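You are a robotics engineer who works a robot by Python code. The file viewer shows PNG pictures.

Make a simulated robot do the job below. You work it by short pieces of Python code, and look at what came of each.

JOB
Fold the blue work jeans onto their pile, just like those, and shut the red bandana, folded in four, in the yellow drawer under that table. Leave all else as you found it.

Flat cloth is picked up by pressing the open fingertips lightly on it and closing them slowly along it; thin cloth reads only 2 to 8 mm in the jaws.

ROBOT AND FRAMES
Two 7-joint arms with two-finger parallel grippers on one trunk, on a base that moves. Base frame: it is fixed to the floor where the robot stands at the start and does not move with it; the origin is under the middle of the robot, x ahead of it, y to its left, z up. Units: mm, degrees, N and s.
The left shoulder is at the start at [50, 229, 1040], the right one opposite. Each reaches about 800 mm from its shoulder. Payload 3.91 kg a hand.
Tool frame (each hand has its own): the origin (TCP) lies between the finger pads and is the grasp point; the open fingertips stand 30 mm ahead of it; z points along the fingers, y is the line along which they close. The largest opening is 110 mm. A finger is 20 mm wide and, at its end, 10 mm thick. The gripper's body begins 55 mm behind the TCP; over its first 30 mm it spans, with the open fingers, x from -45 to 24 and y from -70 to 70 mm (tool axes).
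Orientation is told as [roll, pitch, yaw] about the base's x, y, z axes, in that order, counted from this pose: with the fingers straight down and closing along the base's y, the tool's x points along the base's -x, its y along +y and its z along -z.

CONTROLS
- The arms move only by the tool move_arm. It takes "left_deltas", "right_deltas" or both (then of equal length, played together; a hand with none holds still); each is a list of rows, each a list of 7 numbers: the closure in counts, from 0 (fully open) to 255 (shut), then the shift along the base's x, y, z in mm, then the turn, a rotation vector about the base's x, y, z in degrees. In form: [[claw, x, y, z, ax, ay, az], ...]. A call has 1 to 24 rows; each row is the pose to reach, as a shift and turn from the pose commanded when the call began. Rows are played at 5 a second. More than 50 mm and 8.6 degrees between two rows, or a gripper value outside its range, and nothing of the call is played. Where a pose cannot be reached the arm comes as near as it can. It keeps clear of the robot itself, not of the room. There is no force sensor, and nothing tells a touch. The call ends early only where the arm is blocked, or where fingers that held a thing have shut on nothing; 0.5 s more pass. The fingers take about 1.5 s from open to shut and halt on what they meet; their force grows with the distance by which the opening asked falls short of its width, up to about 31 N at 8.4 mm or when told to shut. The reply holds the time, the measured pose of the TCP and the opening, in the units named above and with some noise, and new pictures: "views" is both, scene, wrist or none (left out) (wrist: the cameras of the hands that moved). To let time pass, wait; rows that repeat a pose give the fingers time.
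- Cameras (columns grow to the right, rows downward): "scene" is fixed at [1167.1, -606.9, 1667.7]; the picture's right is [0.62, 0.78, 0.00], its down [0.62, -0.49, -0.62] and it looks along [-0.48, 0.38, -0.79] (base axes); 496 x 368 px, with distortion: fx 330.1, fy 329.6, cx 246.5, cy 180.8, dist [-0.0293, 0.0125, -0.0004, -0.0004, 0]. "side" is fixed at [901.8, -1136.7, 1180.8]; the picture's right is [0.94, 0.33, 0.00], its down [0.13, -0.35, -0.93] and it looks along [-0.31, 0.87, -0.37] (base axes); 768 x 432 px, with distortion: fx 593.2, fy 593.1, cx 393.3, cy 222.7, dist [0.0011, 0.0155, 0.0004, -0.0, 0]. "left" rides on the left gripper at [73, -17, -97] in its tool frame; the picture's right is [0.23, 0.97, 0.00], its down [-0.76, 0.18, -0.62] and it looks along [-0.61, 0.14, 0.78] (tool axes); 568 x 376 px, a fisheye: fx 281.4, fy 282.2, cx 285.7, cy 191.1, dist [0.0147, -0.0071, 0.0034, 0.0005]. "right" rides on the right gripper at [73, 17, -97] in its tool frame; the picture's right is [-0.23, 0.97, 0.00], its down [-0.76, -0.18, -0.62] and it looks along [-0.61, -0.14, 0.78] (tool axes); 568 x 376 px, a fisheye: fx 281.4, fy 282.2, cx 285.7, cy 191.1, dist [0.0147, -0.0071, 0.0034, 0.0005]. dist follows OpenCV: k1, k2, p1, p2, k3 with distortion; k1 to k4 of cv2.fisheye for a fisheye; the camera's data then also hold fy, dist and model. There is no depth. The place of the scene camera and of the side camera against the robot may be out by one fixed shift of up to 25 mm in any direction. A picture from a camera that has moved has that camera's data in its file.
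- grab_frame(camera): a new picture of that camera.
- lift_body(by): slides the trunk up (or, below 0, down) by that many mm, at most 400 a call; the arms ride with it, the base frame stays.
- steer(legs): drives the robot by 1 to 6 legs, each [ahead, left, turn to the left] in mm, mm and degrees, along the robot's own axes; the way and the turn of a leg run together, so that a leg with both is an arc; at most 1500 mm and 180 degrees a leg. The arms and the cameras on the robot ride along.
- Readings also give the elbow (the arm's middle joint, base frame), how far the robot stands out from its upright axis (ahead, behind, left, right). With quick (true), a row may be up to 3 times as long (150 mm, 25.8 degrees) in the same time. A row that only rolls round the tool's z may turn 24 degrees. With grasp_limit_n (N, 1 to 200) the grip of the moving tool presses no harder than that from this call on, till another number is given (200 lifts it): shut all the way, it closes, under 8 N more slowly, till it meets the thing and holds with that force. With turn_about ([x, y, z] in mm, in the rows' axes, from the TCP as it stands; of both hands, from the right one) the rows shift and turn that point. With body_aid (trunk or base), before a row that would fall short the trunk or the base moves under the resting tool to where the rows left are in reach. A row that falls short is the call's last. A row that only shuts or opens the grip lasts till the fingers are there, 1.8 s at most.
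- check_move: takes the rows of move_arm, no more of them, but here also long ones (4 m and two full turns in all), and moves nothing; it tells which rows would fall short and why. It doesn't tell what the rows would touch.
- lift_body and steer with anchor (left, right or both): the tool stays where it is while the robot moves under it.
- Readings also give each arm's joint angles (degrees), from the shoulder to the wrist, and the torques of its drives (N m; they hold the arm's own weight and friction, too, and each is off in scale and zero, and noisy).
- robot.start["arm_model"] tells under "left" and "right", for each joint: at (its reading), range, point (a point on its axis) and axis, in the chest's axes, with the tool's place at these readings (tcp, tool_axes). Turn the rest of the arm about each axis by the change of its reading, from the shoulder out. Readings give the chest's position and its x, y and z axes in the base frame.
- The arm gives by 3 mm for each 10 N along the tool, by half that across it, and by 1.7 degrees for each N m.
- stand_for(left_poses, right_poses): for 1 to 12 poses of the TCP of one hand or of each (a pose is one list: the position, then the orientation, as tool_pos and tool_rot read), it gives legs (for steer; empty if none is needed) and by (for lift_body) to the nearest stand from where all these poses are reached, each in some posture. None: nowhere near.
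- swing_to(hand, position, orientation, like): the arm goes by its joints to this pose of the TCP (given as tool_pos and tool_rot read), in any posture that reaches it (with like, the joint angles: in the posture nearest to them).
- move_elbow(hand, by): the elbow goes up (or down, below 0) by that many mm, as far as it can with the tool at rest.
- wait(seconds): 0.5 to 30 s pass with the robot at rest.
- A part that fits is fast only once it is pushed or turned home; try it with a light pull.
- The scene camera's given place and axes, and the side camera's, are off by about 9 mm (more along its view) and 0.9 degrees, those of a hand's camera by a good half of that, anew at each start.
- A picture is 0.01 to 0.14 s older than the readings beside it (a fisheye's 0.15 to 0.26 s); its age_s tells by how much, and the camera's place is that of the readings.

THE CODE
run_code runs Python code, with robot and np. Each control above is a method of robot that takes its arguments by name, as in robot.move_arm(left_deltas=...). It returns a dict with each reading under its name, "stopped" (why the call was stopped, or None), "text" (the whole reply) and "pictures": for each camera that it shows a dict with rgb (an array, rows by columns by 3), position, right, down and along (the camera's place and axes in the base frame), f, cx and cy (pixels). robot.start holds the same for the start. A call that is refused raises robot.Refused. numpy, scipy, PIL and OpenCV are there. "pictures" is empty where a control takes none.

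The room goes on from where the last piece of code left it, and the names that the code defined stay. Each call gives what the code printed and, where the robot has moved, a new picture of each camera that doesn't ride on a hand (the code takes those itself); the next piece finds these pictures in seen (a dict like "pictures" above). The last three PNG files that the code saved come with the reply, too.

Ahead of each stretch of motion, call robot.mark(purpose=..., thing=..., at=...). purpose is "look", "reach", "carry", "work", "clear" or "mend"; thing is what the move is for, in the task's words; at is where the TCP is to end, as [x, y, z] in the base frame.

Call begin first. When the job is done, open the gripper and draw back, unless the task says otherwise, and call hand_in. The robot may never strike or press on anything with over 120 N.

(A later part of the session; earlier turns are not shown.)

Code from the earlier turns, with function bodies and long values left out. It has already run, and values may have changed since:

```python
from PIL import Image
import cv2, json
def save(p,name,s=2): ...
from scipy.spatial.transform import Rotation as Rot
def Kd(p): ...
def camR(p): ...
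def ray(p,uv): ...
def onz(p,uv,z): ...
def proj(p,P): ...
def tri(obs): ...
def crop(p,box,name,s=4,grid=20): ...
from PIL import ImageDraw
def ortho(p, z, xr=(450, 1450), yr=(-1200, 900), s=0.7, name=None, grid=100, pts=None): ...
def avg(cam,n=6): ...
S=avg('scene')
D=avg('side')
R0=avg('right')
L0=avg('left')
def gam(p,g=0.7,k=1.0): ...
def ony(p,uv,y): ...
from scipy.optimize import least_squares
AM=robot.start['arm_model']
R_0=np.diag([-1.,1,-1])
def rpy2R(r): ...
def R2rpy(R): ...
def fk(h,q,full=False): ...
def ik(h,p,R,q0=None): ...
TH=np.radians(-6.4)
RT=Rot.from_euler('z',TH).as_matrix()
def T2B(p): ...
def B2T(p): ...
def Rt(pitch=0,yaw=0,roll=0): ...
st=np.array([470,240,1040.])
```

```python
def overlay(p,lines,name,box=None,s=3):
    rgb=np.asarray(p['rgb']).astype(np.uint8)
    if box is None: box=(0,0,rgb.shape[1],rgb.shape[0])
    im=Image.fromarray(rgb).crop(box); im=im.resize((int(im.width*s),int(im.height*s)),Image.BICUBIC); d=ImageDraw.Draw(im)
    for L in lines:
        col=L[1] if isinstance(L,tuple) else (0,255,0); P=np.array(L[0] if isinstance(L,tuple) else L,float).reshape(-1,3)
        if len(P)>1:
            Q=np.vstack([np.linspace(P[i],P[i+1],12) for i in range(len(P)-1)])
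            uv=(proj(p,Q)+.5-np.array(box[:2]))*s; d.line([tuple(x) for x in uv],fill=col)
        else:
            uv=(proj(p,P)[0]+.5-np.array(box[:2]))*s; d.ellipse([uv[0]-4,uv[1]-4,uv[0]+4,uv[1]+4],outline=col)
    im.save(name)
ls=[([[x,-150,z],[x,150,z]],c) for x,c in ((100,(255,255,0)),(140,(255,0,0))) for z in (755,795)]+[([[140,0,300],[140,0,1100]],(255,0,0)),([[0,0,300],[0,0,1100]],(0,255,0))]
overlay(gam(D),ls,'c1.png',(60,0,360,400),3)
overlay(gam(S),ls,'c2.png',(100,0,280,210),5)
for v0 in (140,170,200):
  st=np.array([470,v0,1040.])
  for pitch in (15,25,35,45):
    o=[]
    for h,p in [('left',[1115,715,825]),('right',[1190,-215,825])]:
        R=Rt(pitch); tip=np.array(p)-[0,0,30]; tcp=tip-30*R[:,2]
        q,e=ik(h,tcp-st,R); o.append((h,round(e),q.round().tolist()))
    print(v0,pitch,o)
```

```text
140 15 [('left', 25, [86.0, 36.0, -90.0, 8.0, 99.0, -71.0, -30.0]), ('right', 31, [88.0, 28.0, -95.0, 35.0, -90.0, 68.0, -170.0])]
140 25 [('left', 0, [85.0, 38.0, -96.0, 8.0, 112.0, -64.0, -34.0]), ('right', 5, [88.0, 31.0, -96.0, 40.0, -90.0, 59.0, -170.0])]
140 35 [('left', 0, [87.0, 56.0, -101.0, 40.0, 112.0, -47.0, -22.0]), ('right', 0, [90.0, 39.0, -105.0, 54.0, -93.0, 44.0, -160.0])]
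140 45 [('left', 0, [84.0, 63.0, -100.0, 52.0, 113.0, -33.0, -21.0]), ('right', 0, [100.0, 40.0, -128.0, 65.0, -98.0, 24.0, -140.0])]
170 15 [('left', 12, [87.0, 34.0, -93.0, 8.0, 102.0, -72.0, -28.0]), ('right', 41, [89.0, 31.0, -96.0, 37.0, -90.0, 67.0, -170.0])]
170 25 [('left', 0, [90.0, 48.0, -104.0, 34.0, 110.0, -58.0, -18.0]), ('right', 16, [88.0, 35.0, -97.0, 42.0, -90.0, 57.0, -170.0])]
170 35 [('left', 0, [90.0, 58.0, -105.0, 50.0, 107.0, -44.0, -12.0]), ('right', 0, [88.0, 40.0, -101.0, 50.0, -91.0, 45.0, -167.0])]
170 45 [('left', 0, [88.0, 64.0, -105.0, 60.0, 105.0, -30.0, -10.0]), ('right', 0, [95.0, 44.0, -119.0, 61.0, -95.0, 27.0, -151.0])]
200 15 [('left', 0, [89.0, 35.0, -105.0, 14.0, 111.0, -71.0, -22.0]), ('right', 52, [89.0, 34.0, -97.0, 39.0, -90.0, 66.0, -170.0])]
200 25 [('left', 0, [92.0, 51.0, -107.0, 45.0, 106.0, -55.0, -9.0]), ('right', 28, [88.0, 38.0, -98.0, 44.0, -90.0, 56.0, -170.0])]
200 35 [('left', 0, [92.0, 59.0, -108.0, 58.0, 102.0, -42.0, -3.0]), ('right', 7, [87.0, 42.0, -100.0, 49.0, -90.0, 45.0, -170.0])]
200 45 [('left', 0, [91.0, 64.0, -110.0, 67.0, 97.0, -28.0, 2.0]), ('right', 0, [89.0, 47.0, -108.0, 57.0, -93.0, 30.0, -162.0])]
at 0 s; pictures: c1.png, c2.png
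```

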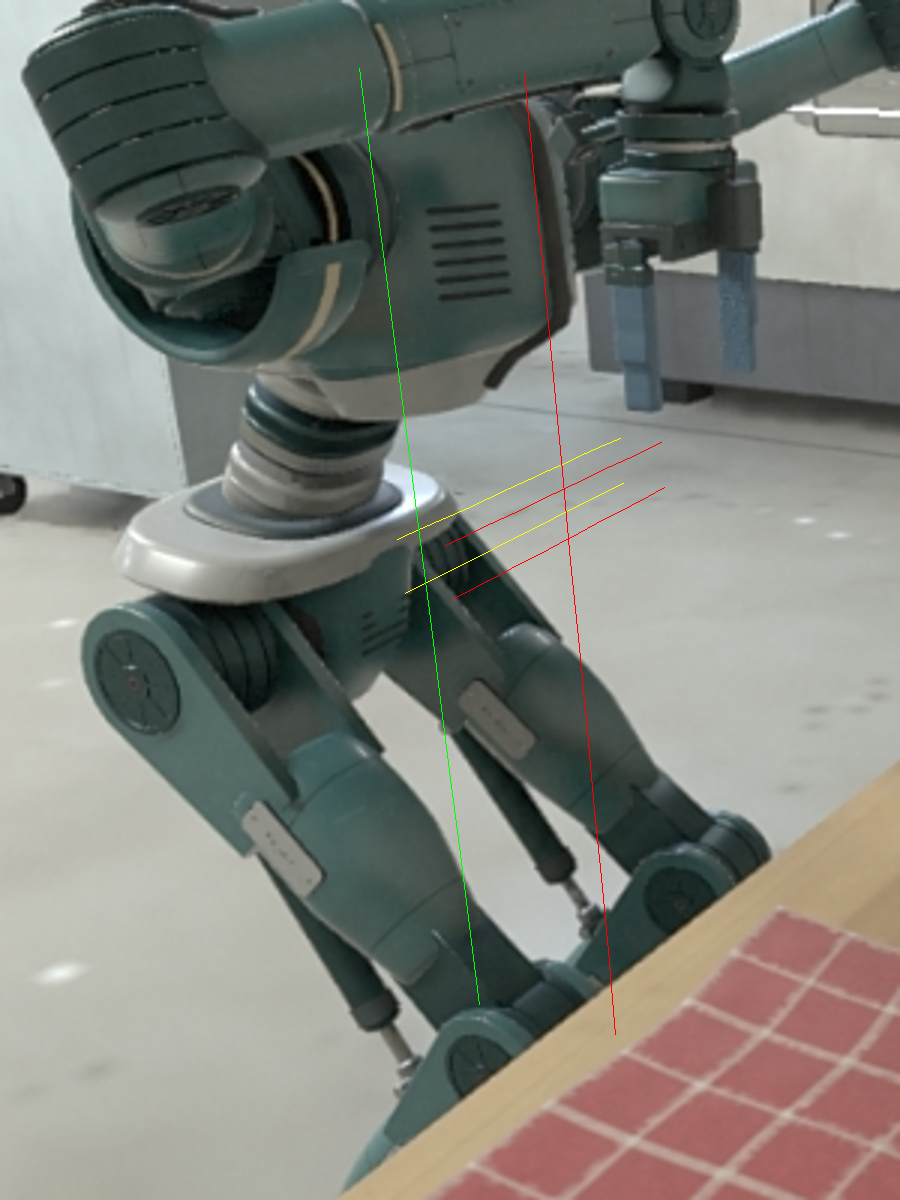

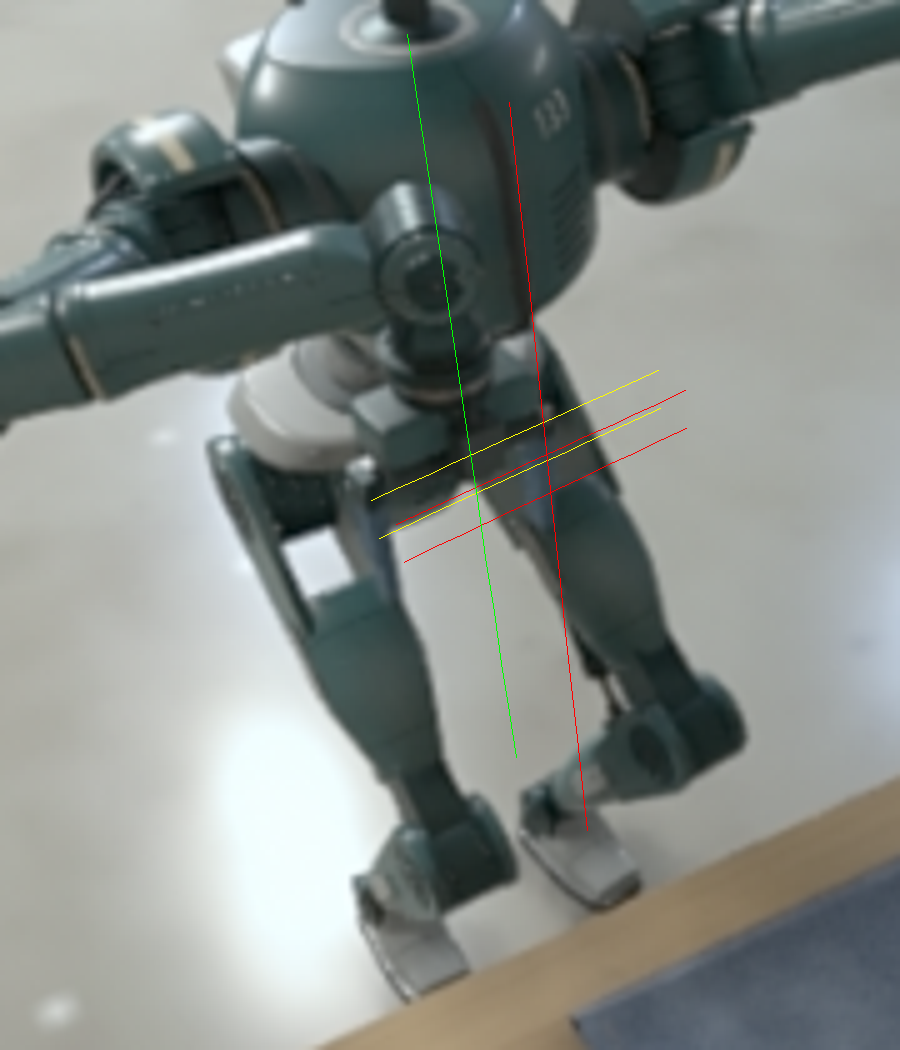

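```python
ST={'r':robot.start,'cmd':{},'grip':{'left':0,'right':0}}
def sync(r,hands=('left','right')):
    ST['r']=r
    for h in hands: ST['cmd'][h]=(np.array(r[h+'_tool_pos'],float),rpy2R(r[h+'_tool_rot']))
def show(r=None):
    r=r or ST['r']
    print('t',r['time_s'],'stopped',r['stopped'],'base',B2T(list(r['robot x, y, heading'][:2])+[0])[:2].round(1),r['robot x, y, heading'][2],'chest z',r['chest position'][2])
    for h in ('left','right'):
        p=np.array(r[h+'_tool_pos']);R=rpy2R(r[h+'_tool_rot'])
        print(' ',h,'T',B2T(p).round(1),'tip',B2T(p+30*R[:,2]).round(1),'err',B2T(p-ST['cmd'][h][0]).round(1),'open',r[h+'_opening'],'q',np.round(r[h+'_joint angles']).tolist(),'tau',r[h+'_joint torques'])
def leg_to(u,v,head=np.degrees(TH)):
    x,y,a=ST['r']['robot x, y, heading']; d=T2B([u,v,0])[:2]-[x,y]; a_=np.radians(a)
    d=np.array([[np.cos(a_),np.sin(a_)],[-np.sin(a_),np.cos(a_)]])@d; th=np.radians(head-a)
    V=np.eye(2) if abs(th)<1e-4 else np.array([[np.sin(th),-(1-np.cos(th))],[1-np.cos(th),np.sin(th)]])/th
    w=np.linalg.solve(V,d); return [float(w[0]),float(w[1]),float(head-a)]
sync(robot.start)
lg=leg_to(505,170);print(lg)
robot.mark(purpose='reach',thing='blue work jeans',at=T2B([880,-16,986]).tolist())
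r=robot.steer(legs=[lg]);sync(r);show();print(r['text'])
L1=avg('left');R1=avg('right')
save(L1,'left.png');save(R1,'right.png')
```

```text
[514.8611292260706, 139.9183423049612, -6.300000000000001]
t 7.5 stopped stopped in leg 1: the robot was blocked (the scanner: something stands in the base's way); the commanded pose is now the measured one base [484.9 163.5] -6.1 chest z 1039.6
  left T [1025.   415.9 1012.9] tip [1024.9  416.   982.9] err [0. 0. 0.] open 110.0 q [118.0, 37.0, -107.0, 72.0, 111.0, -98.0, 34.0] tau [12.95, -2.55, 5.0, -1.97, 0.01, -0.11, -0.11]
  right T [861.6 -22.6 985.8] tip [861.7 -22.4 955.8] err [0. 0. 0.] open 110.0 q [115.0, 50.0, -92.0, 117.0, -68.0, 97.0, -112.0] tau [10.19, -1.95, 5.11, -1.67, 0.07, -0.06, 0.03]
time_s: 7.5
left_tool_pos: [1065.0, 299.0, 1012.9]
left_tool_rot: [0.2, 0.2, -5.8]
left_opening: 110.0
left_joint angles: [118.0, 36.7, -106.7, 71.9, 110.9, -97.8, 33.8]
left_joint torques: [12.95, -2.55, 5.0, -1.97, 0.01, -0.11, -0.11]
left_elbow: [825.0, 473.0, 1156.9]
right_tool_pos: [853.7, -118.5, 985.8]
right_tool_rot: [0.3, -0.3, -6.6]
right_opening: 110.0
right_joint angles: [114.6, 50.1, -92.2, 116.7, -68.4, 97.4, -111.8]
right_joint torques: [10.19, -1.95, 5.11, -1.67, 0.07, -0.06, 0.03]
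right_elbow: [694.9, -371.0, 1127.9]
trunk travel left (down, up): [-260.0, 243.0]
robot x, y, heading: [500.1, 108.4, -6.1]
stands out: [590.0, 300.0, 470.0, 520.0]
chest position: [501.2, 107.1, 1039.6]
chest axes: [[0.9941, -0.1087, 0.0], [0.1087, 0.9941, 0.0], [0.0, 0.0, 1.0]]
stopped in leg 1: the robot was blocked (the scanner: something stands in the base's way); the commanded pose is now the measured one
at 8 s; pictures: scene, side, left.png, right.png
```

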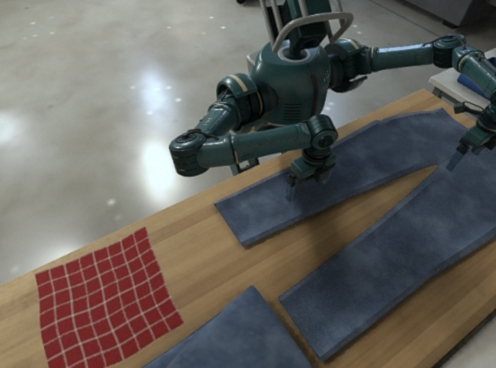

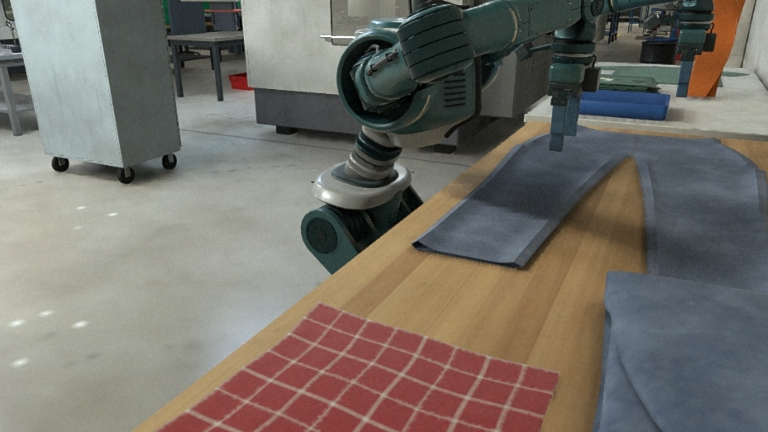

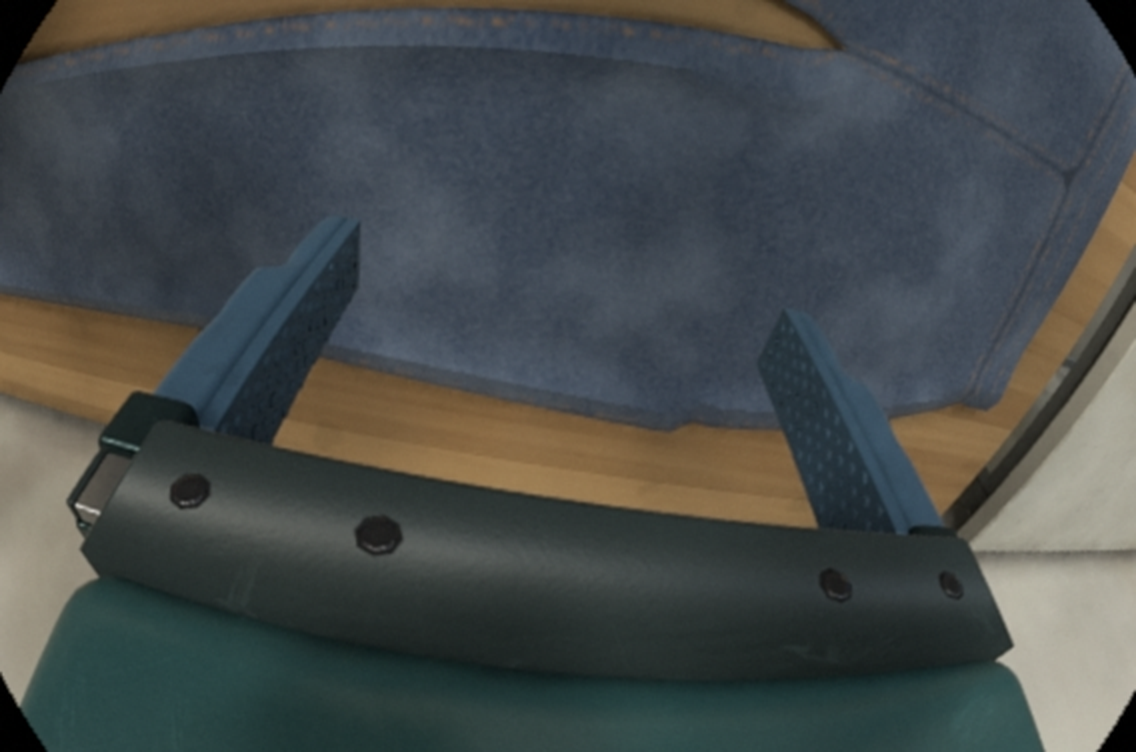

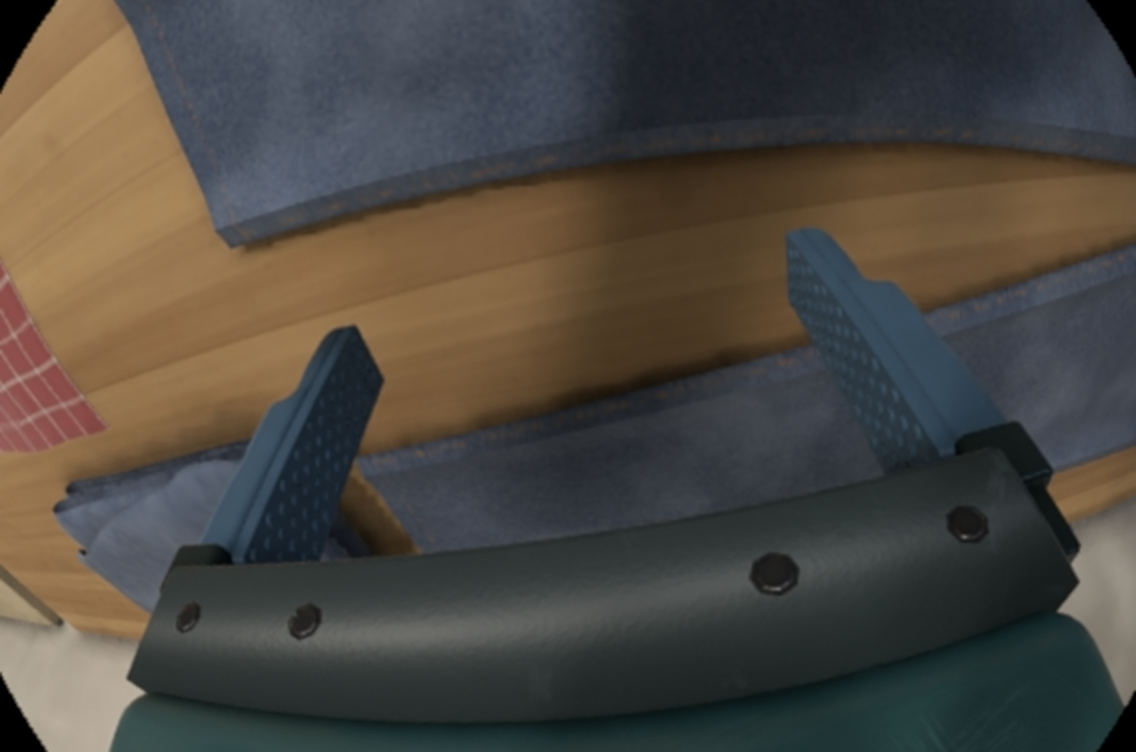

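```python
def orthoT(p,z,ur=(550,1400),vr=(-950,900),s=0.8,name=None,grid=100,pts=None):
    xs=np.arange(ur[1],ur[0],-1/s); ys=np.arange(vr[1],vr[0],-1/s)
    X,Y=np.meshgrid(xs,ys,indexing='ij')
    uv=proj(p,T2B(np.c_[X.ravel(),Y.ravel(),np.full(X.size,z)])).astype(np.float32)
    im=cv2.remap(np.asarray(p['rgb']).astype(np.uint8),uv[:,0].reshape(X.shape),uv[:,1].reshape(X.shape),cv2.INTER_CUBIC)
    im=Image.fromarray(im); d=ImageDraw.Draw(im,'RGBA')
    if grid:
        for x in range(int(np.ceil(ur[0]/grid))*grid,int(ur[1]),grid):
            r=(ur[1]-x)*s; d.line([0,r,im.width,r],fill=(255,255,0,50)); d.text((2,r-11),str(x),fill=(255,255,0))
        for y in range(int(np.ceil(vr[0]/grid))*grid,int(vr[1]),grid):
            c=(vr[1]-y)*s; d.line([c,0,c,im.height],fill=(255,255,0,50)); d.text((c+2,2),str(y),fill=(255,255,0))
    if pts is not None:
        for q in pts:
            c=(vr[1]-q[1])*s;r=(ur[1]-q[0])*s; d.ellipse([c-3,r-3,c+3,r+3],outline=(0,255,0))
    if name: im.save(name)
    return im
crop(gam(R1),(0,190,230,330),'c1.png',6)
orthoT(gam(L1),797,name='c2.png');orthoT(gam(R1),797,name='c3.png')
```

```text
at 8 s; pictures: c1.png, c2.png, c3.png
```

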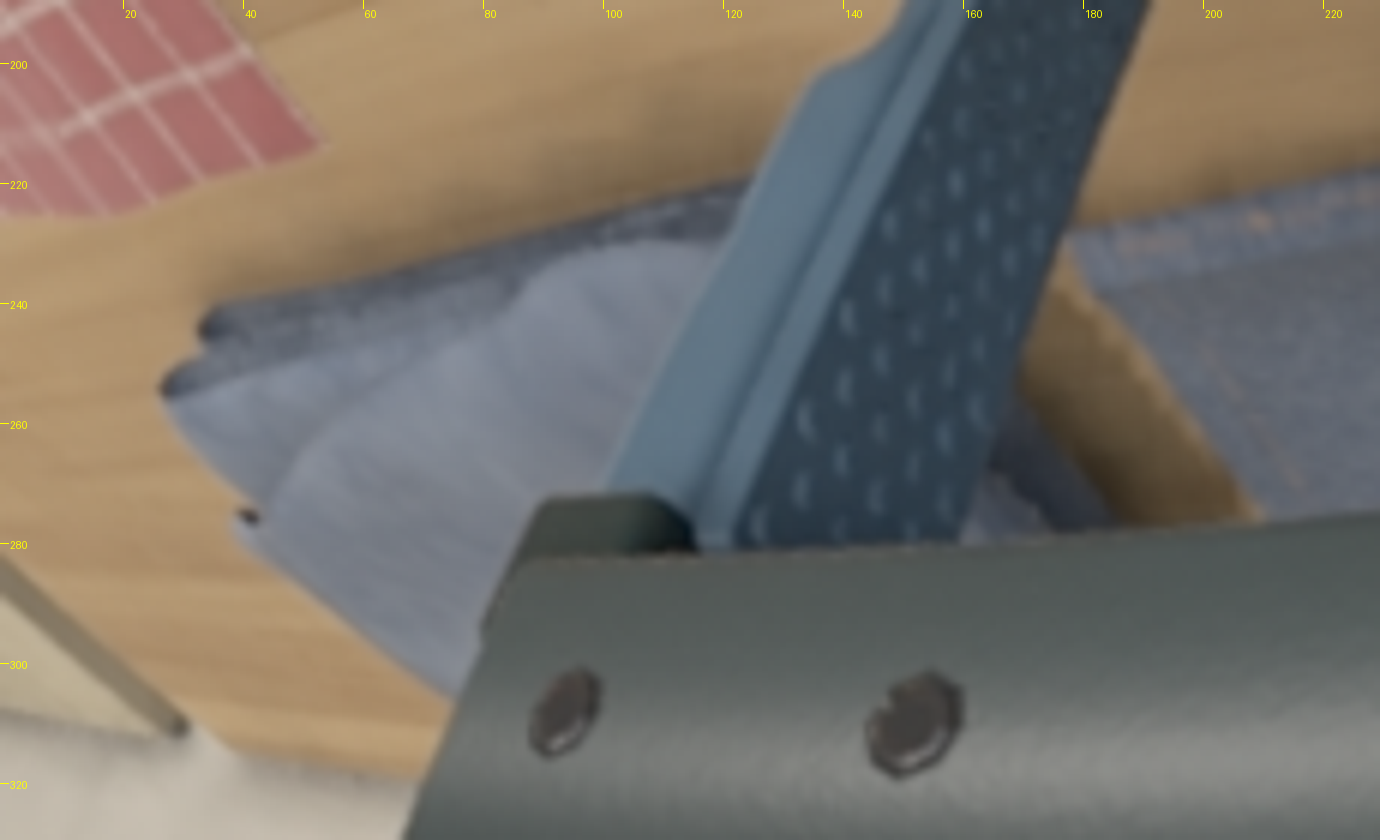

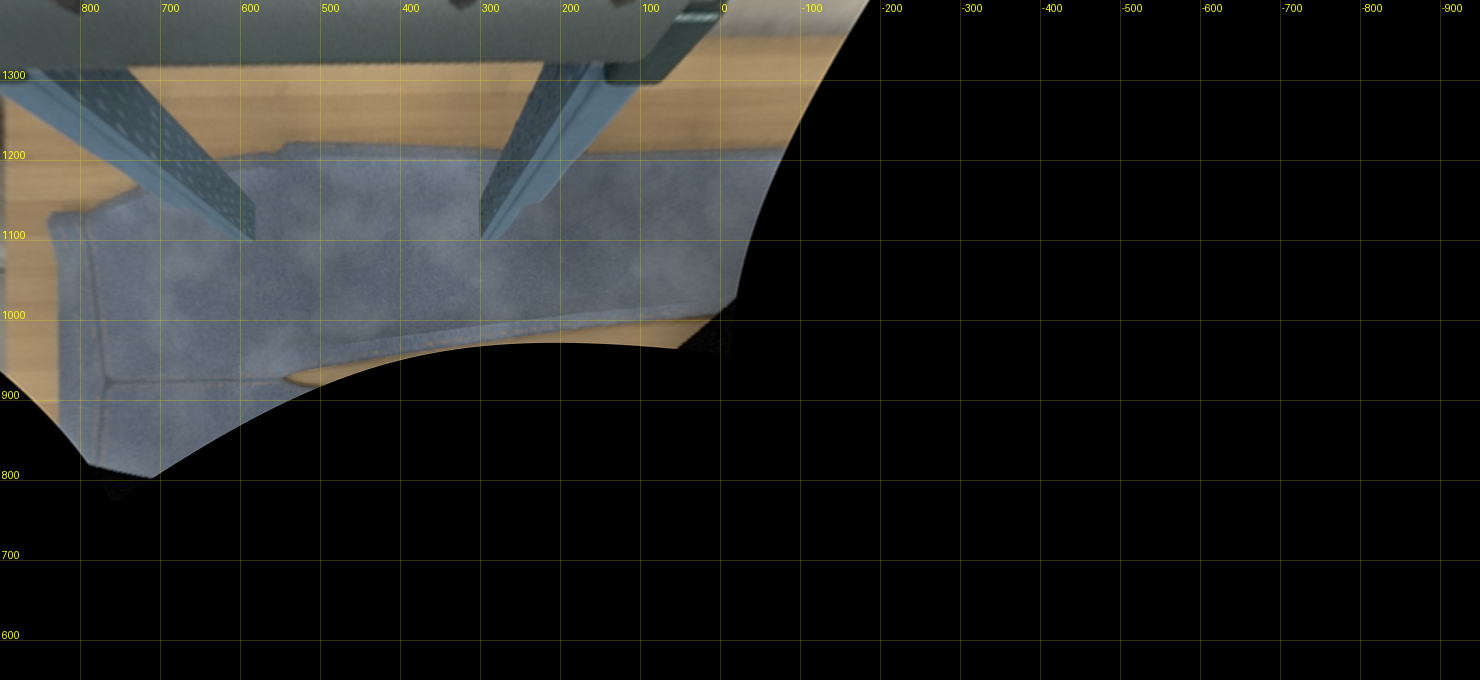

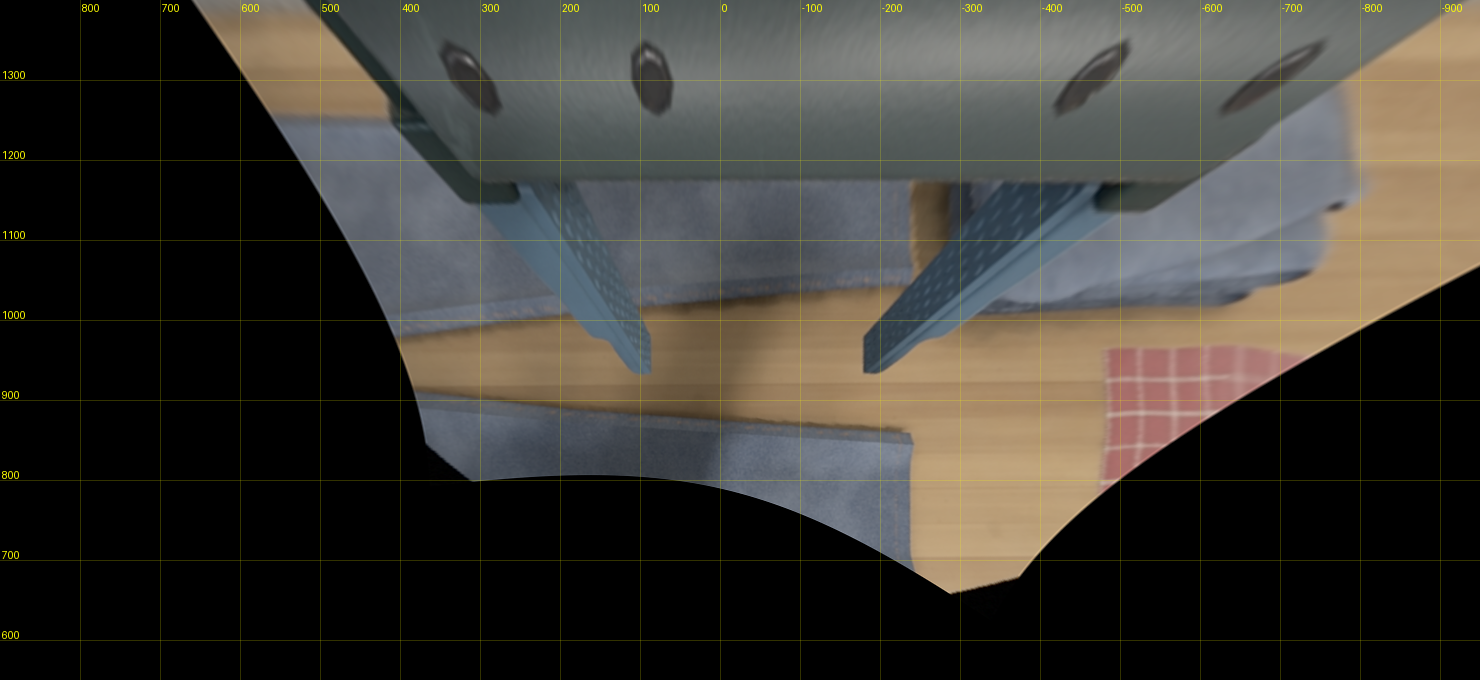

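```python
from scipy.spatial.transform import Slerp
def cnt(op): return float(np.clip((110-op)/110*255,0,255))
def W(tip,R,op=None,n=None):
    "waypoint by the fingertip point in table coordinates"
    return dict(p=T2B(np.array(tip,float)-30*R[:,2]),R=RT@R,g=None if op is None else cnt(op),n=n)
def path(h,wps,step=42,astep=7.5):
    p,R=ST['cmd'][h];g=ST['grip'][h];out=[]
    for w in wps:
        g1=g if w['g'] is None else w['g']
        rv=Rot.from_matrix(w['R']@R.T).as_rotvec()
        n=w['n'] or max(1,int(np.ceil(max(np.linalg.norm(w['p']-p)/step,np.degrees(np.linalg.norm(rv))/astep))))
        for k in range(1,n+1):
            t=k/n; out.append((g+(g1-g)*t,p+(w['p']-p)*t,Rot.from_rotvec(rv*t).as_matrix()@R))
        p,R,g=w['p'],w['R'],g1
    return out
def rows(P,c):
    return [[int(round(g))]+[round(float(x),2) for x in np.r_[p-c[0],Rot.from_matrix(R@c[1].T).as_rotvec(degrees=True)]] for g,p,R in P]
def both(left,right,**k):
    PP={h:path(h,w,**k) for h,w in (('left',left),('right',right)) if w}
    N=max(len(P) for P in PP.values())
    for h in PP: PP[h]+= [PP[h][-1]]*(N-len(PP[h]))
    return PP,N
def chk(left=None,right=None,**k):
    PP,N=both(left,right,**k)
    idx=np.unique(np.linspace(0,N-1,min(N,24)).round().astype(int))
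    r=robot.check_move(**{h+'_deltas':rows([PP[h][i] for i in idx],ST['cmd'][h]) for h in PP}); print(N,'rows:',r['text'])
    return r
def go(left=None,right=None,step=42,astep=7.5,quiet=False,**kw):
    PP,N=both(left,right,step=step,astep=astep)
    nc=int(np.ceil(N/24)); sz=int(np.ceil(N/nc))
    for i in range(0,N,sz):
        r=robot.move_arm(**{h+'_deltas':rows(PP[h][i:i+sz],ST['cmd'][h]) for h in PP},**kw)
        ST['r']=r
        for h in PP:
            g,p,R=PP[h][i:i+sz][-1]; ST['cmd'][h]=(p,R); ST['grip'][h]=g
        if r['stopped'] or 'short' in r['text']:
            print('!!',r['text'].split('chest axes')[-1])
            if 'measured one' in r['text']: sync(r,list(PP))
            break
    if not quiet: show()
    return r
def myik(h,wps,base=None,q=None):
    r=ST['r']; C=np.array(r['chest axes']);c=np.array(r['chest position'])
    if base is not None: C=RT;c=T2B(base)
    q=r[h+'_joint angles'] if q is None else q
    for w in wps:
        q,e=ik(h,C.T@(w['p']-c),C.T@w['R'],q); print(h,B2T(w['p']).round(),'err',round(e,1),q.round().tolist())
wr=[W([990,-400,1040],Rt(20),110)]
wl=[W([1100,730,900],Rt(15),60)]
chk(wl,wr)
myik('right',wr+[W([1150,-200,900],Rt(22)),W([1190,-200,800],Rt(22)),W([930,-200,1030],Rt(30)),W([690,-200,830],Rt(40))])
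myik('left',wl+[W([1115,740,800],Rt(18)),W([930,740,980],Rt(30)),W([760,740,830],Rt(45))])
chk(None,wr+[W([1150,-200,900],Rt(22)),W([1190,-200,800],Rt(22)),W([930,-200,1030],Rt(30)),W([690,-200,830],Rt(40))])
```

```text
10 rows: left hand would fall short: row 8, 9, 10 (row 8: the arm is stretched; short by 5.0 mm and 0.0 degrees; the last pose is in reach with the trunk moved by 50.0 mm; with body_aid the robot looks for a place from which the rows are in reach)
right hand would fall short: row 9, 10 (row 9: joint 7 at its end (1 is at the shoulder); short by 27.0 mm and 1.0 degrees; another posture of the arm reaches the last pose; with body_aid the robot looks for a place from which the rows are in reach)
right [ 980. -400. 1068.] err 57.9 [168.0, 89.0, -130.0, 82.0, -98.0, 107.0, -170.0]
right [1139. -200.  928.] err 0.0 [124.0, 62.0, -128.0, 75.0, -81.0, 66.0, -159.0]
right [1179. -200.  828.] err 0.0 [106.0, 55.0, -127.0, 61.0, -76.0, 53.0, -164.0]
right [ 915. -200. 1056.] err 0.0 [133.0, 96.0, -91.0, 122.0, -90.0, 105.0, -144.0]
right [ 671. -200.  853.] err 136.4 [138.0, 145.0, -83.0, 142.0, -86.0, 113.0, -170.0]
left [1092.  730.  929.] err 36.5 [97.0, 22.0, -96.0, 8.0, 101.0, -79.0, -27.0]
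left [1106.  740.  829.] err 41.4 [87.0, 22.0, -98.0, 8.0, 107.0, -67.0, -29.0]
left [ 915.  740. 1006.] err 0.0 [103.0, 70.0, -83.0, 79.0, 92.0, -80.0, -4.0]
left [739. 740. 851.] err 0.0 [101.0, 114.0, -107.0, 114.0, 96.0, -42.0, -19.0]
37 rows: right hand would fall short: row 6, 7, 8, 9, 22, 23, 24 (row 6: joint 7 at its end (1 is at the shoulder); short by 27.0 mm and 1.0 degrees; the last pose is in reach with the trunk moved by 150.0 mm; with body_aid the robot looks for a place from which the rows are in reach)
at 8 s; pictures: scene, side
```

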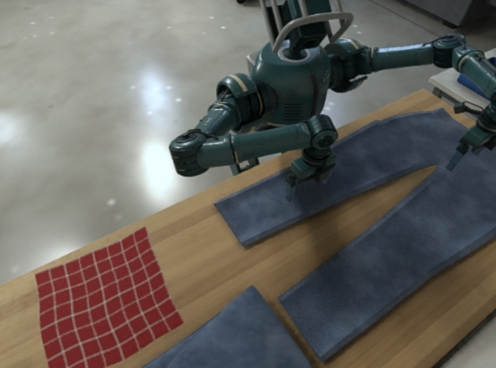

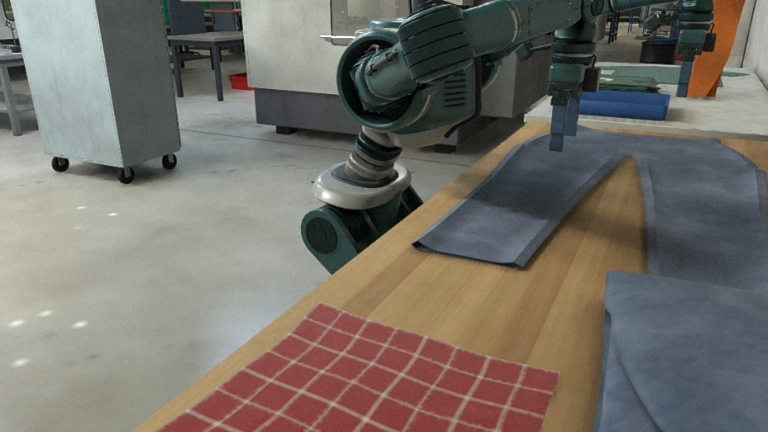

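```python
w=W([1000,-390,1020],Rt(22))
r=ST['r'];C=np.array(r['chest axes']);c=np.array(r['chest position'])
q,e=ik('right',C.T@(w['p']-c),C.T@w['R'],[110,55,-100,65,100,-75,0]);print(q.round(),e)
myik('right',[W([1150,-200,900],Rt(22)),W([1190,-200,800],Rt(22)),W([930,-200,1030],Rt(30)),W([780,-200,950],Rt(35)),W([690,-200,830],Rt(40))],q=q)
if e<1:
    robot.mark(purpose='look',thing='pile of jeans',at=w['p'].tolist())
    r=robot.swing_to(hand='right',position=w['p'].tolist(),orientation=R2rpy(w['R']).tolist(),like=q.tolist())
    ST['r']=r;ST['cmd']['right']=(w['p'],w['R']);show()
    R2=avg('right');save(gam(R2),'right.png',2.5)
    orthoT(gam(R2),838,ur=(850,1400),vr=(-800,-100),s=1.6,name='c2.png')
```

```text
[ 124.   89.  -87.   74.   81. -103.   -4.] 0.0003201914106379883
right [1139. -200.  928.] err 0.0 [101.0, 66.0, -93.0, 75.0, 85.0, -77.0, 21.0]
right [1179. -200.  828.] err 0.0 [89.0, 59.0, -95.0, 61.0, 86.0, -63.0, 17.0]
right [ 915. -200. 1056.] err 0.0 [110.0, 96.0, -69.0, 122.0, 91.0, -102.0, 36.0]
right [ 763. -200.  975.] err 41.2 [139.0, 129.0, -80.0, 142.0, 98.0, -113.0, 23.0]
right [ 671. -200.  853.] err 135.7 [139.0, 145.0, -84.0, 142.0, 94.0, -113.0, 7.0]
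t 12.4 stopped None base [484.9 163.5] -6.1 chest z 1040.4
  left T [1024.9  415.8 1012.9] tip [1024.8  415.9  982.9] err [-0.1 -0.   0. ] open 110.0 q [118.0, 37.0, -107.0, 72.0, 111.0, -98.0, 34.0] tau [12.57, -2.02, 5.22, -1.8, -0.01, -0.13, -0.11]
  right T [ 988.6 -390.3 1047.8] tip [ 999.8 -390.3 1020. ] err [-0.2 -0.3 -0. ] open 110.0 q [114.0, 70.0, -88.0, 66.0, 89.0, -94.0, -4.0] tau [10.31, -5.53, 5.53, 1.25, 0.18, 0.25, 0.05]
at 12 s; pictures: scene, side, right.png, c2.png
```

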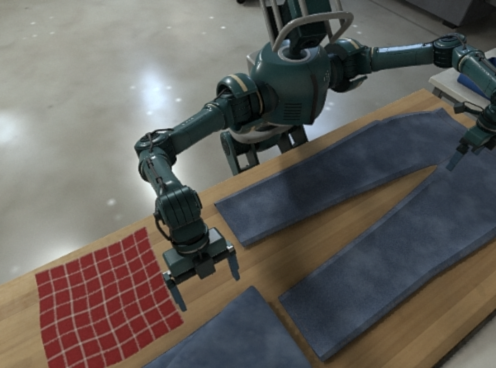

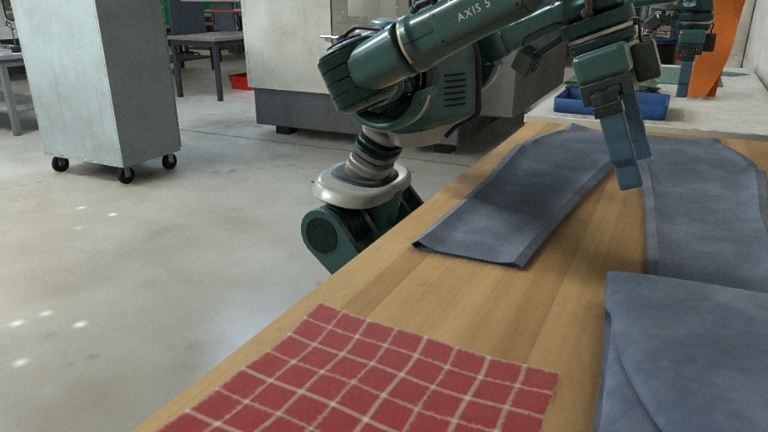

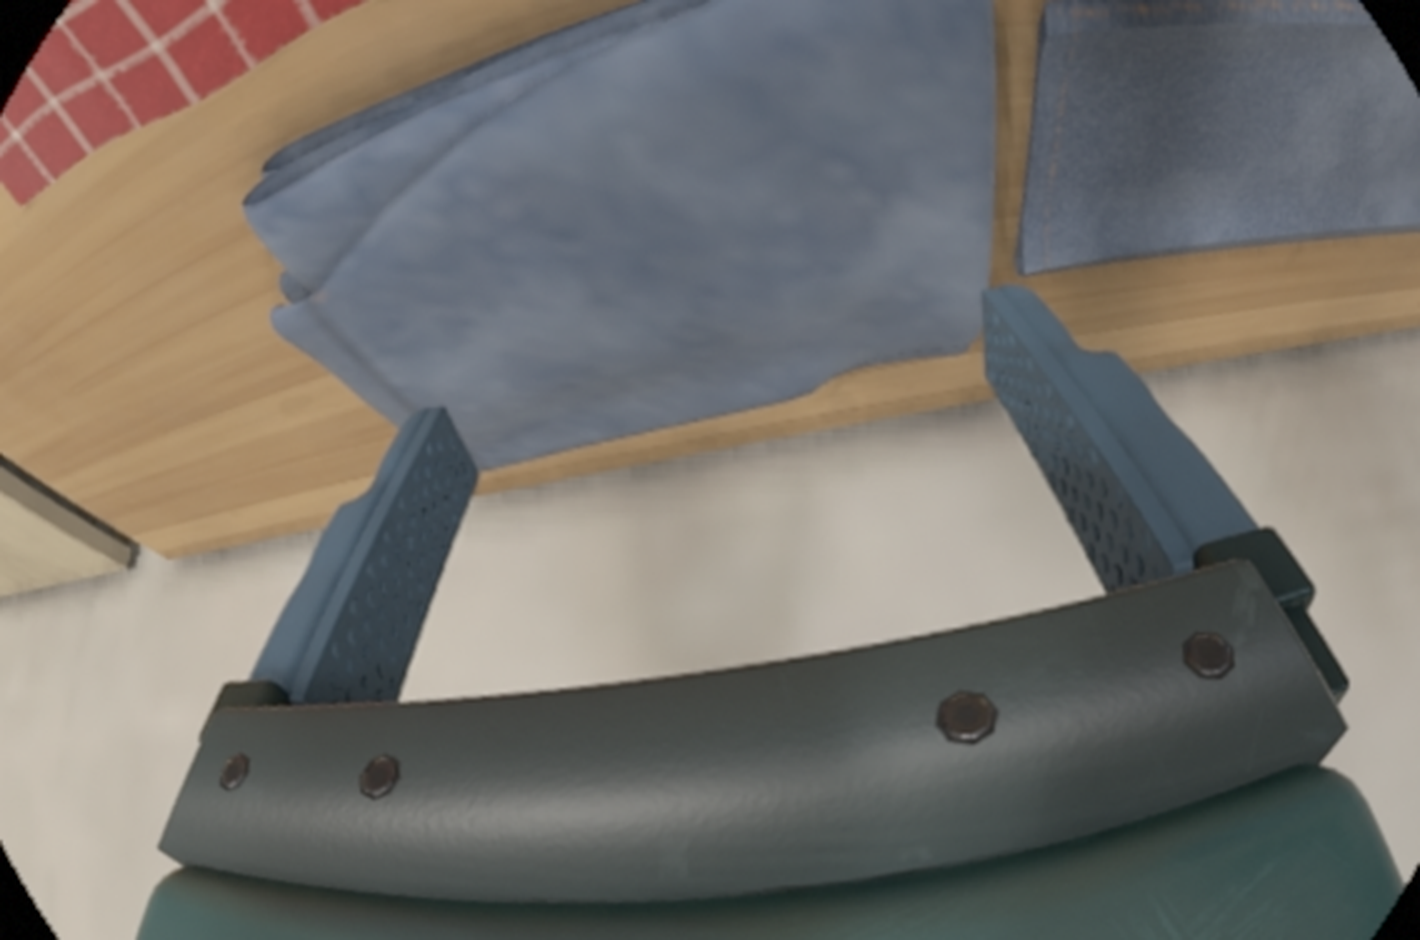

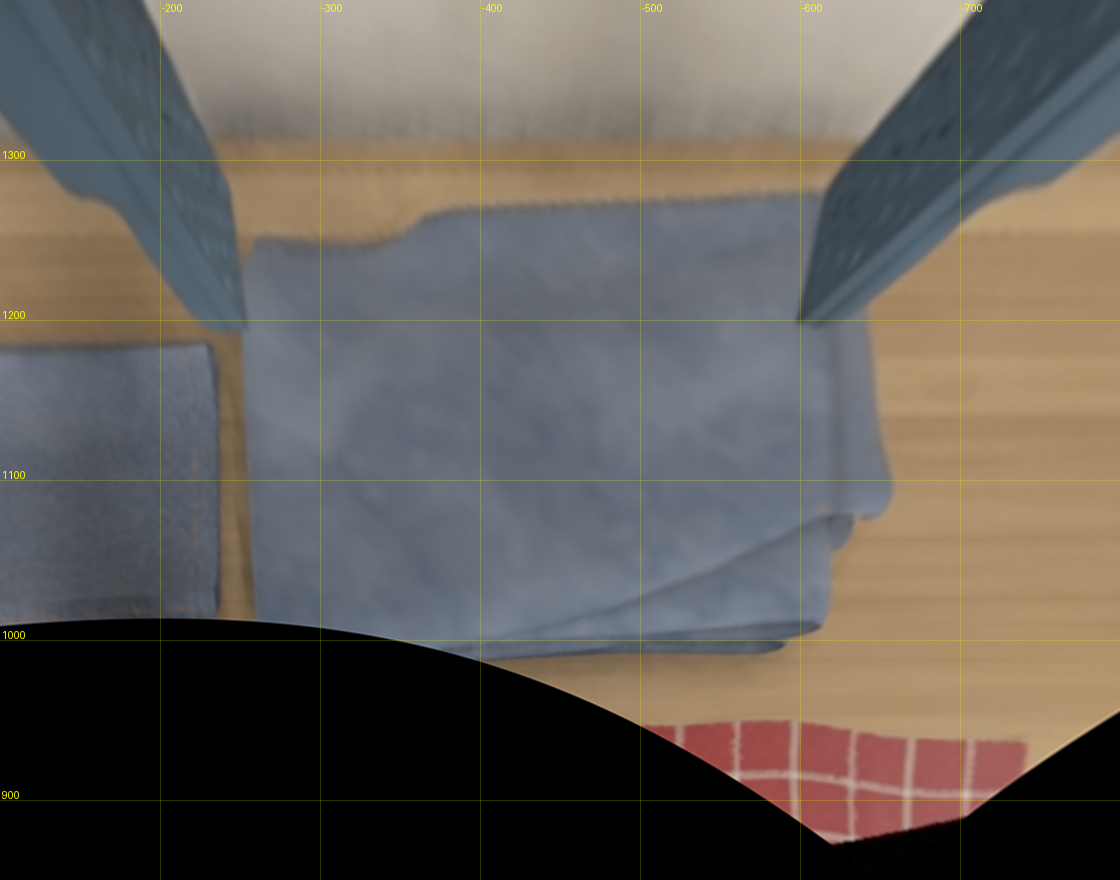

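```python
def toolcam(h):
    p=dict(R0 if h=='right' else L0); r=robot.start
    Rr=rpy2R(r[h+'_tool_rot']);t=np.array(r[h+'_tool_pos'])
    p['position']=Rr.T@(p['position']-t)
    for k in ('right','down','along'): p[k]=Rr.T@p[k]
    return p
def fing(op): return [[[x,s*op/2,z] for x,z in ((10,-30),(10,30),(-10,30),(-10,-30))] for s in (-1,1)]
p=toolcam('right');print(p['position'],p['right'],p['down'],p['along']);p['rgb']=gam(R2)['rgb']
overlay(p,fing(110),'c1.png',(120,90,480,270),4)
p=toolcam('left');p['rgb']=gam(L1)['rgb']
overlay(p,fing(110),'c2.png',(100,90,460,270),4)
crop(gam(R2,0.8),(70,0,300,150),'c3.png',6)
```

```text
[ 72.7085315   16.99839477 -97.1943621 ] [-2.25131483e-01  9.74306615e-01  3.80154996e-04] [-0.76223689 -0.17594649 -0.62294727] [-0.60687602 -0.14053583  0.7822632 ]
at 12 s; pictures: c1.png, c2.png, c3.png
```

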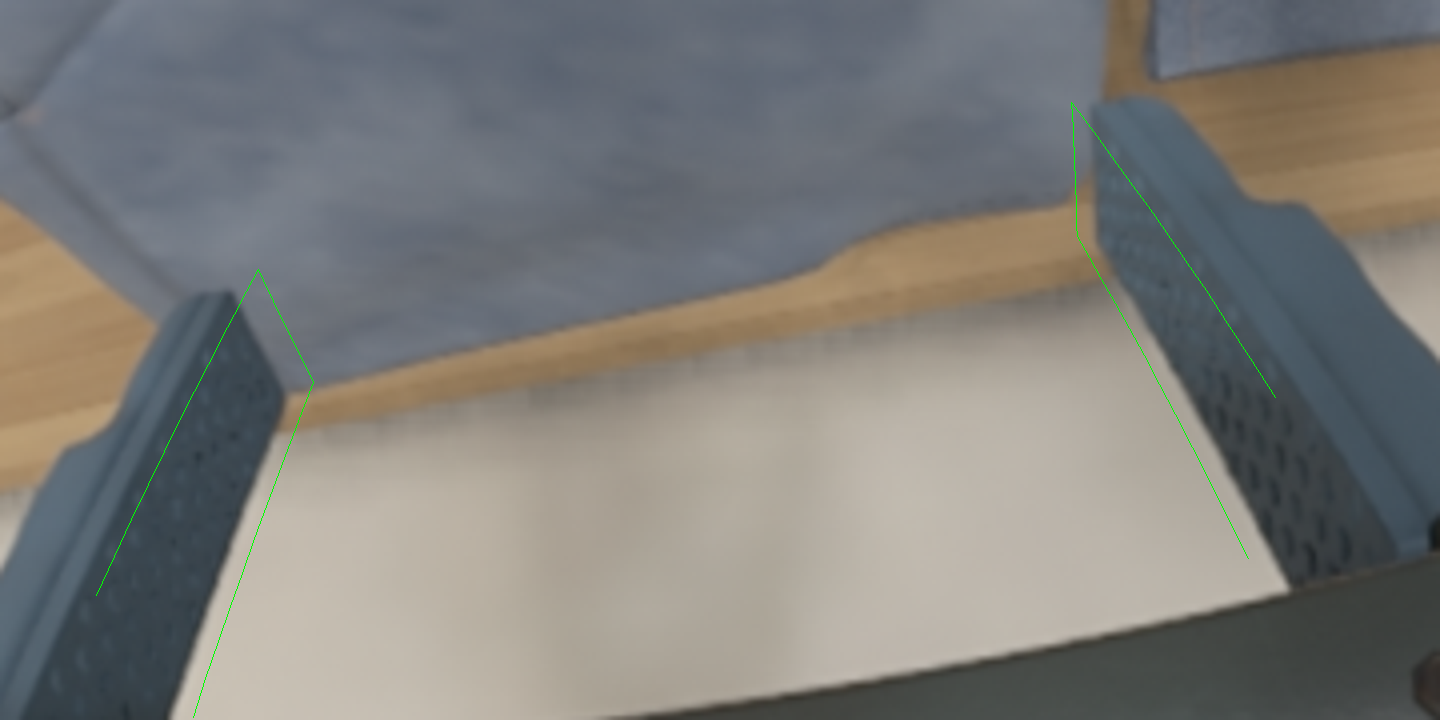

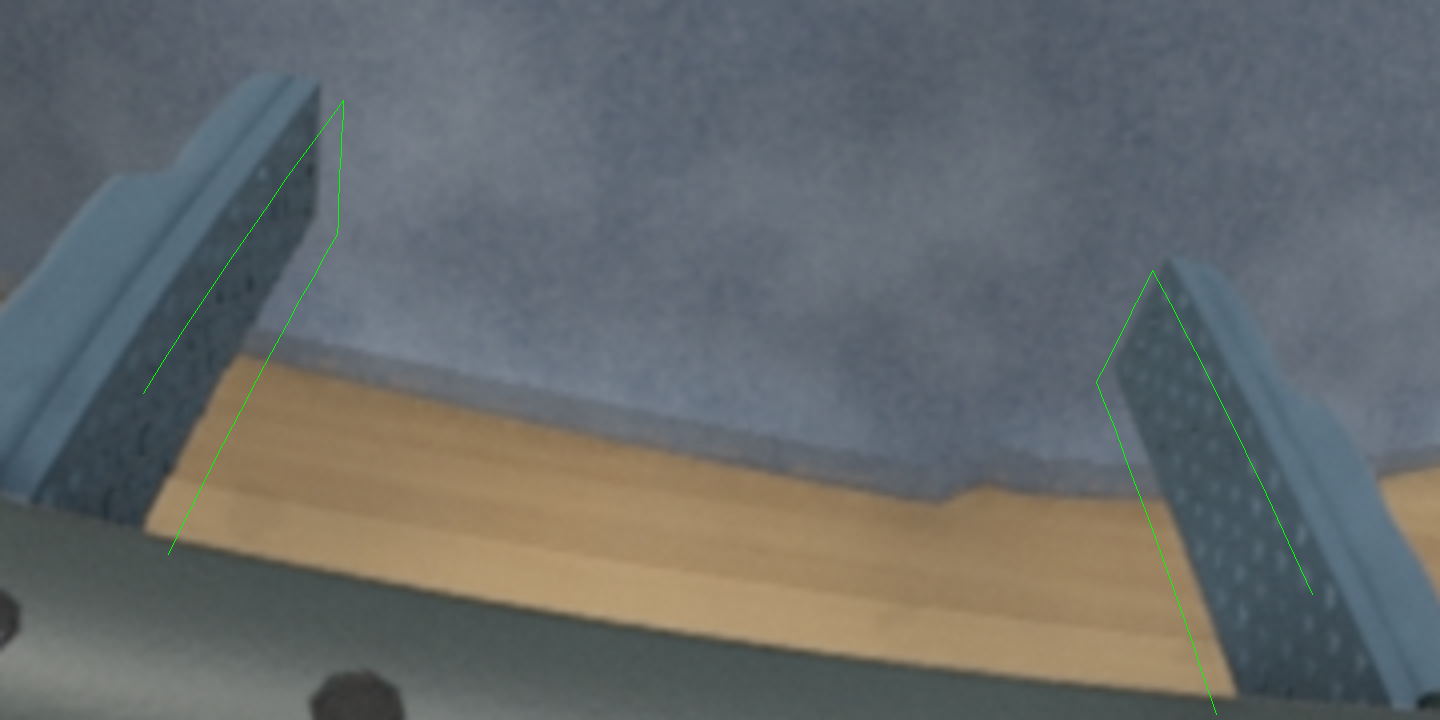

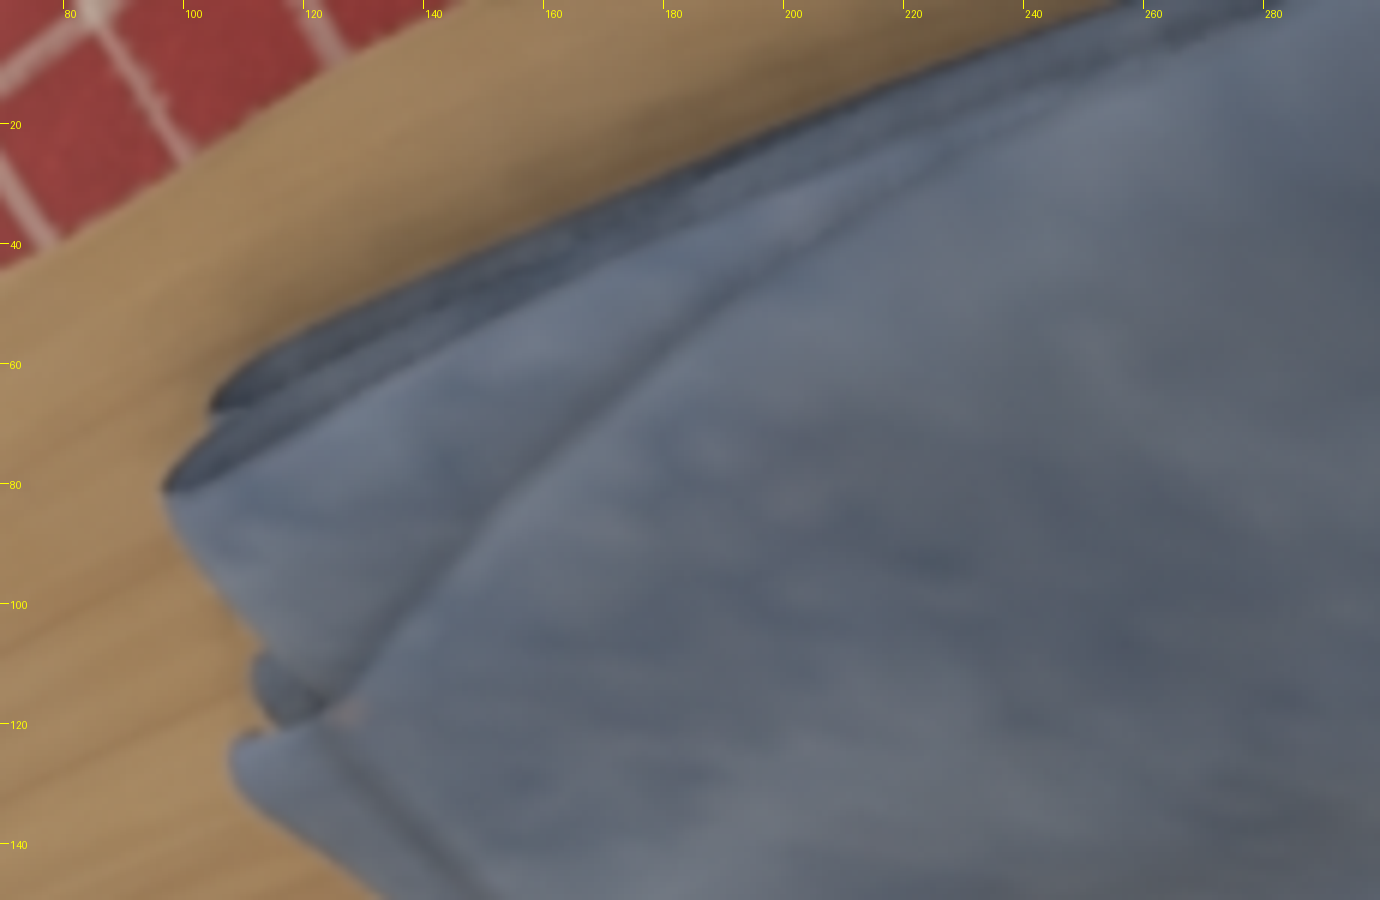

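```python
S2=avg('scene');D2=avg('side');r2=ST['r']
IM=dict(S=S,D=D,R0=R0,R1=R1,R2=R2,L0=L0,L1=L1,S2=S2,D2=D2)
def mosaic(items,name,h=12,s=8,nc=7):
    w=2*h*s; nr=int(np.ceil(len(items)/nc)); M=Image.new('RGB',(nc*(w+4),nr*(w+4)))
    for i,(lab,k,uv) in enumerate(items):
        a=gam(IM[k],0.75)['rgb'].astype(np.float32)
        g=(np.arange(w)-w/2+.5)/s; X,Y=np.meshgrid(uv[0]+g,uv[1]+g)
        t=Image.fromarray(np.clip(cv2.remap(a,X.astype(np.float32),Y.astype(np.float32),cv2.INTER_CUBIC),0,255).astype(np.uint8)); d=ImageDraw.Draw(t)
        c=w/2; d.line([c-12,c,c-4,c],fill=(0,255,0));d.line([c+4,c,c+12,c],fill=(0,255,0));d.line([c,c-12,c,c-4],fill=(0,255,0));d.line([c,c+4,c,c+12],fill=(0,255,0))
        d.text((2,2),f'{lab} {k} {uv[0]:.1f},{uv[1]:.1f}',fill=(255,255,0)); M.paste(t,((i%nc)*(w+4),(i//nc)*(w+4)))
    M.save(name)
OB={'A':dict(S=(245,246.5),D=(522,267),R1=(116,123)),
'B':dict(S=(278,297.5),R1=(177,228)),
'C':dict(S=(322,361),R2=(409,109)),
'D':dict(S=(183.5,322),D=(558.5,373),R1=(53,214)),
'E':dict(S=(35,274),R0=(28,248)),
'G':dict(S=(436.5,165),D=(631,155),L1=(420,24)),
'H':dict(S=(472,143),L1=(535,88)),
'I':dict(S=(423,88.5),L0=(523,224)),
'J':dict(D=(716,139),L1=(497,204)),
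'K':dict(R1=(38,314),R2=(67,222)),
'M':dict(S=(145.3,227),D=(319.5,302.5)),
'N':dict(S=(214.5,203.5),D=(412,244)),
'P':dict(R1=(30,312),R2=(53,226)),
'Q':dict(R0=(503,79),L0=(393,93)),
'T':dict(R0=(530,73),L0=(428,101)),
}
mosaic([(n,k,uv) for n,o in OB.items() for k,uv in o.items()],'c1.png')
def tipsB(r,h): 
    R=rpy2R(r[h+'_tool_rot']);return [np.array(r[h+'_tool_pos'])+R@[0,s*60,30] for s in (-1,1)]
it=[]
for k,r in (('S',robot.start),('D',robot.start),('S2',r2),('D2',r2)):
    for h in ('left','right'):
        for i,t in enumerate(tipsB(r,h)): it.append((h[0]+str(i),k,proj(IM[k],t)))
mosaic(it,'c2.png',h=16,s=7,nc=4)
```

```text
at 12 s; pictures: c1.png, c2.png
```

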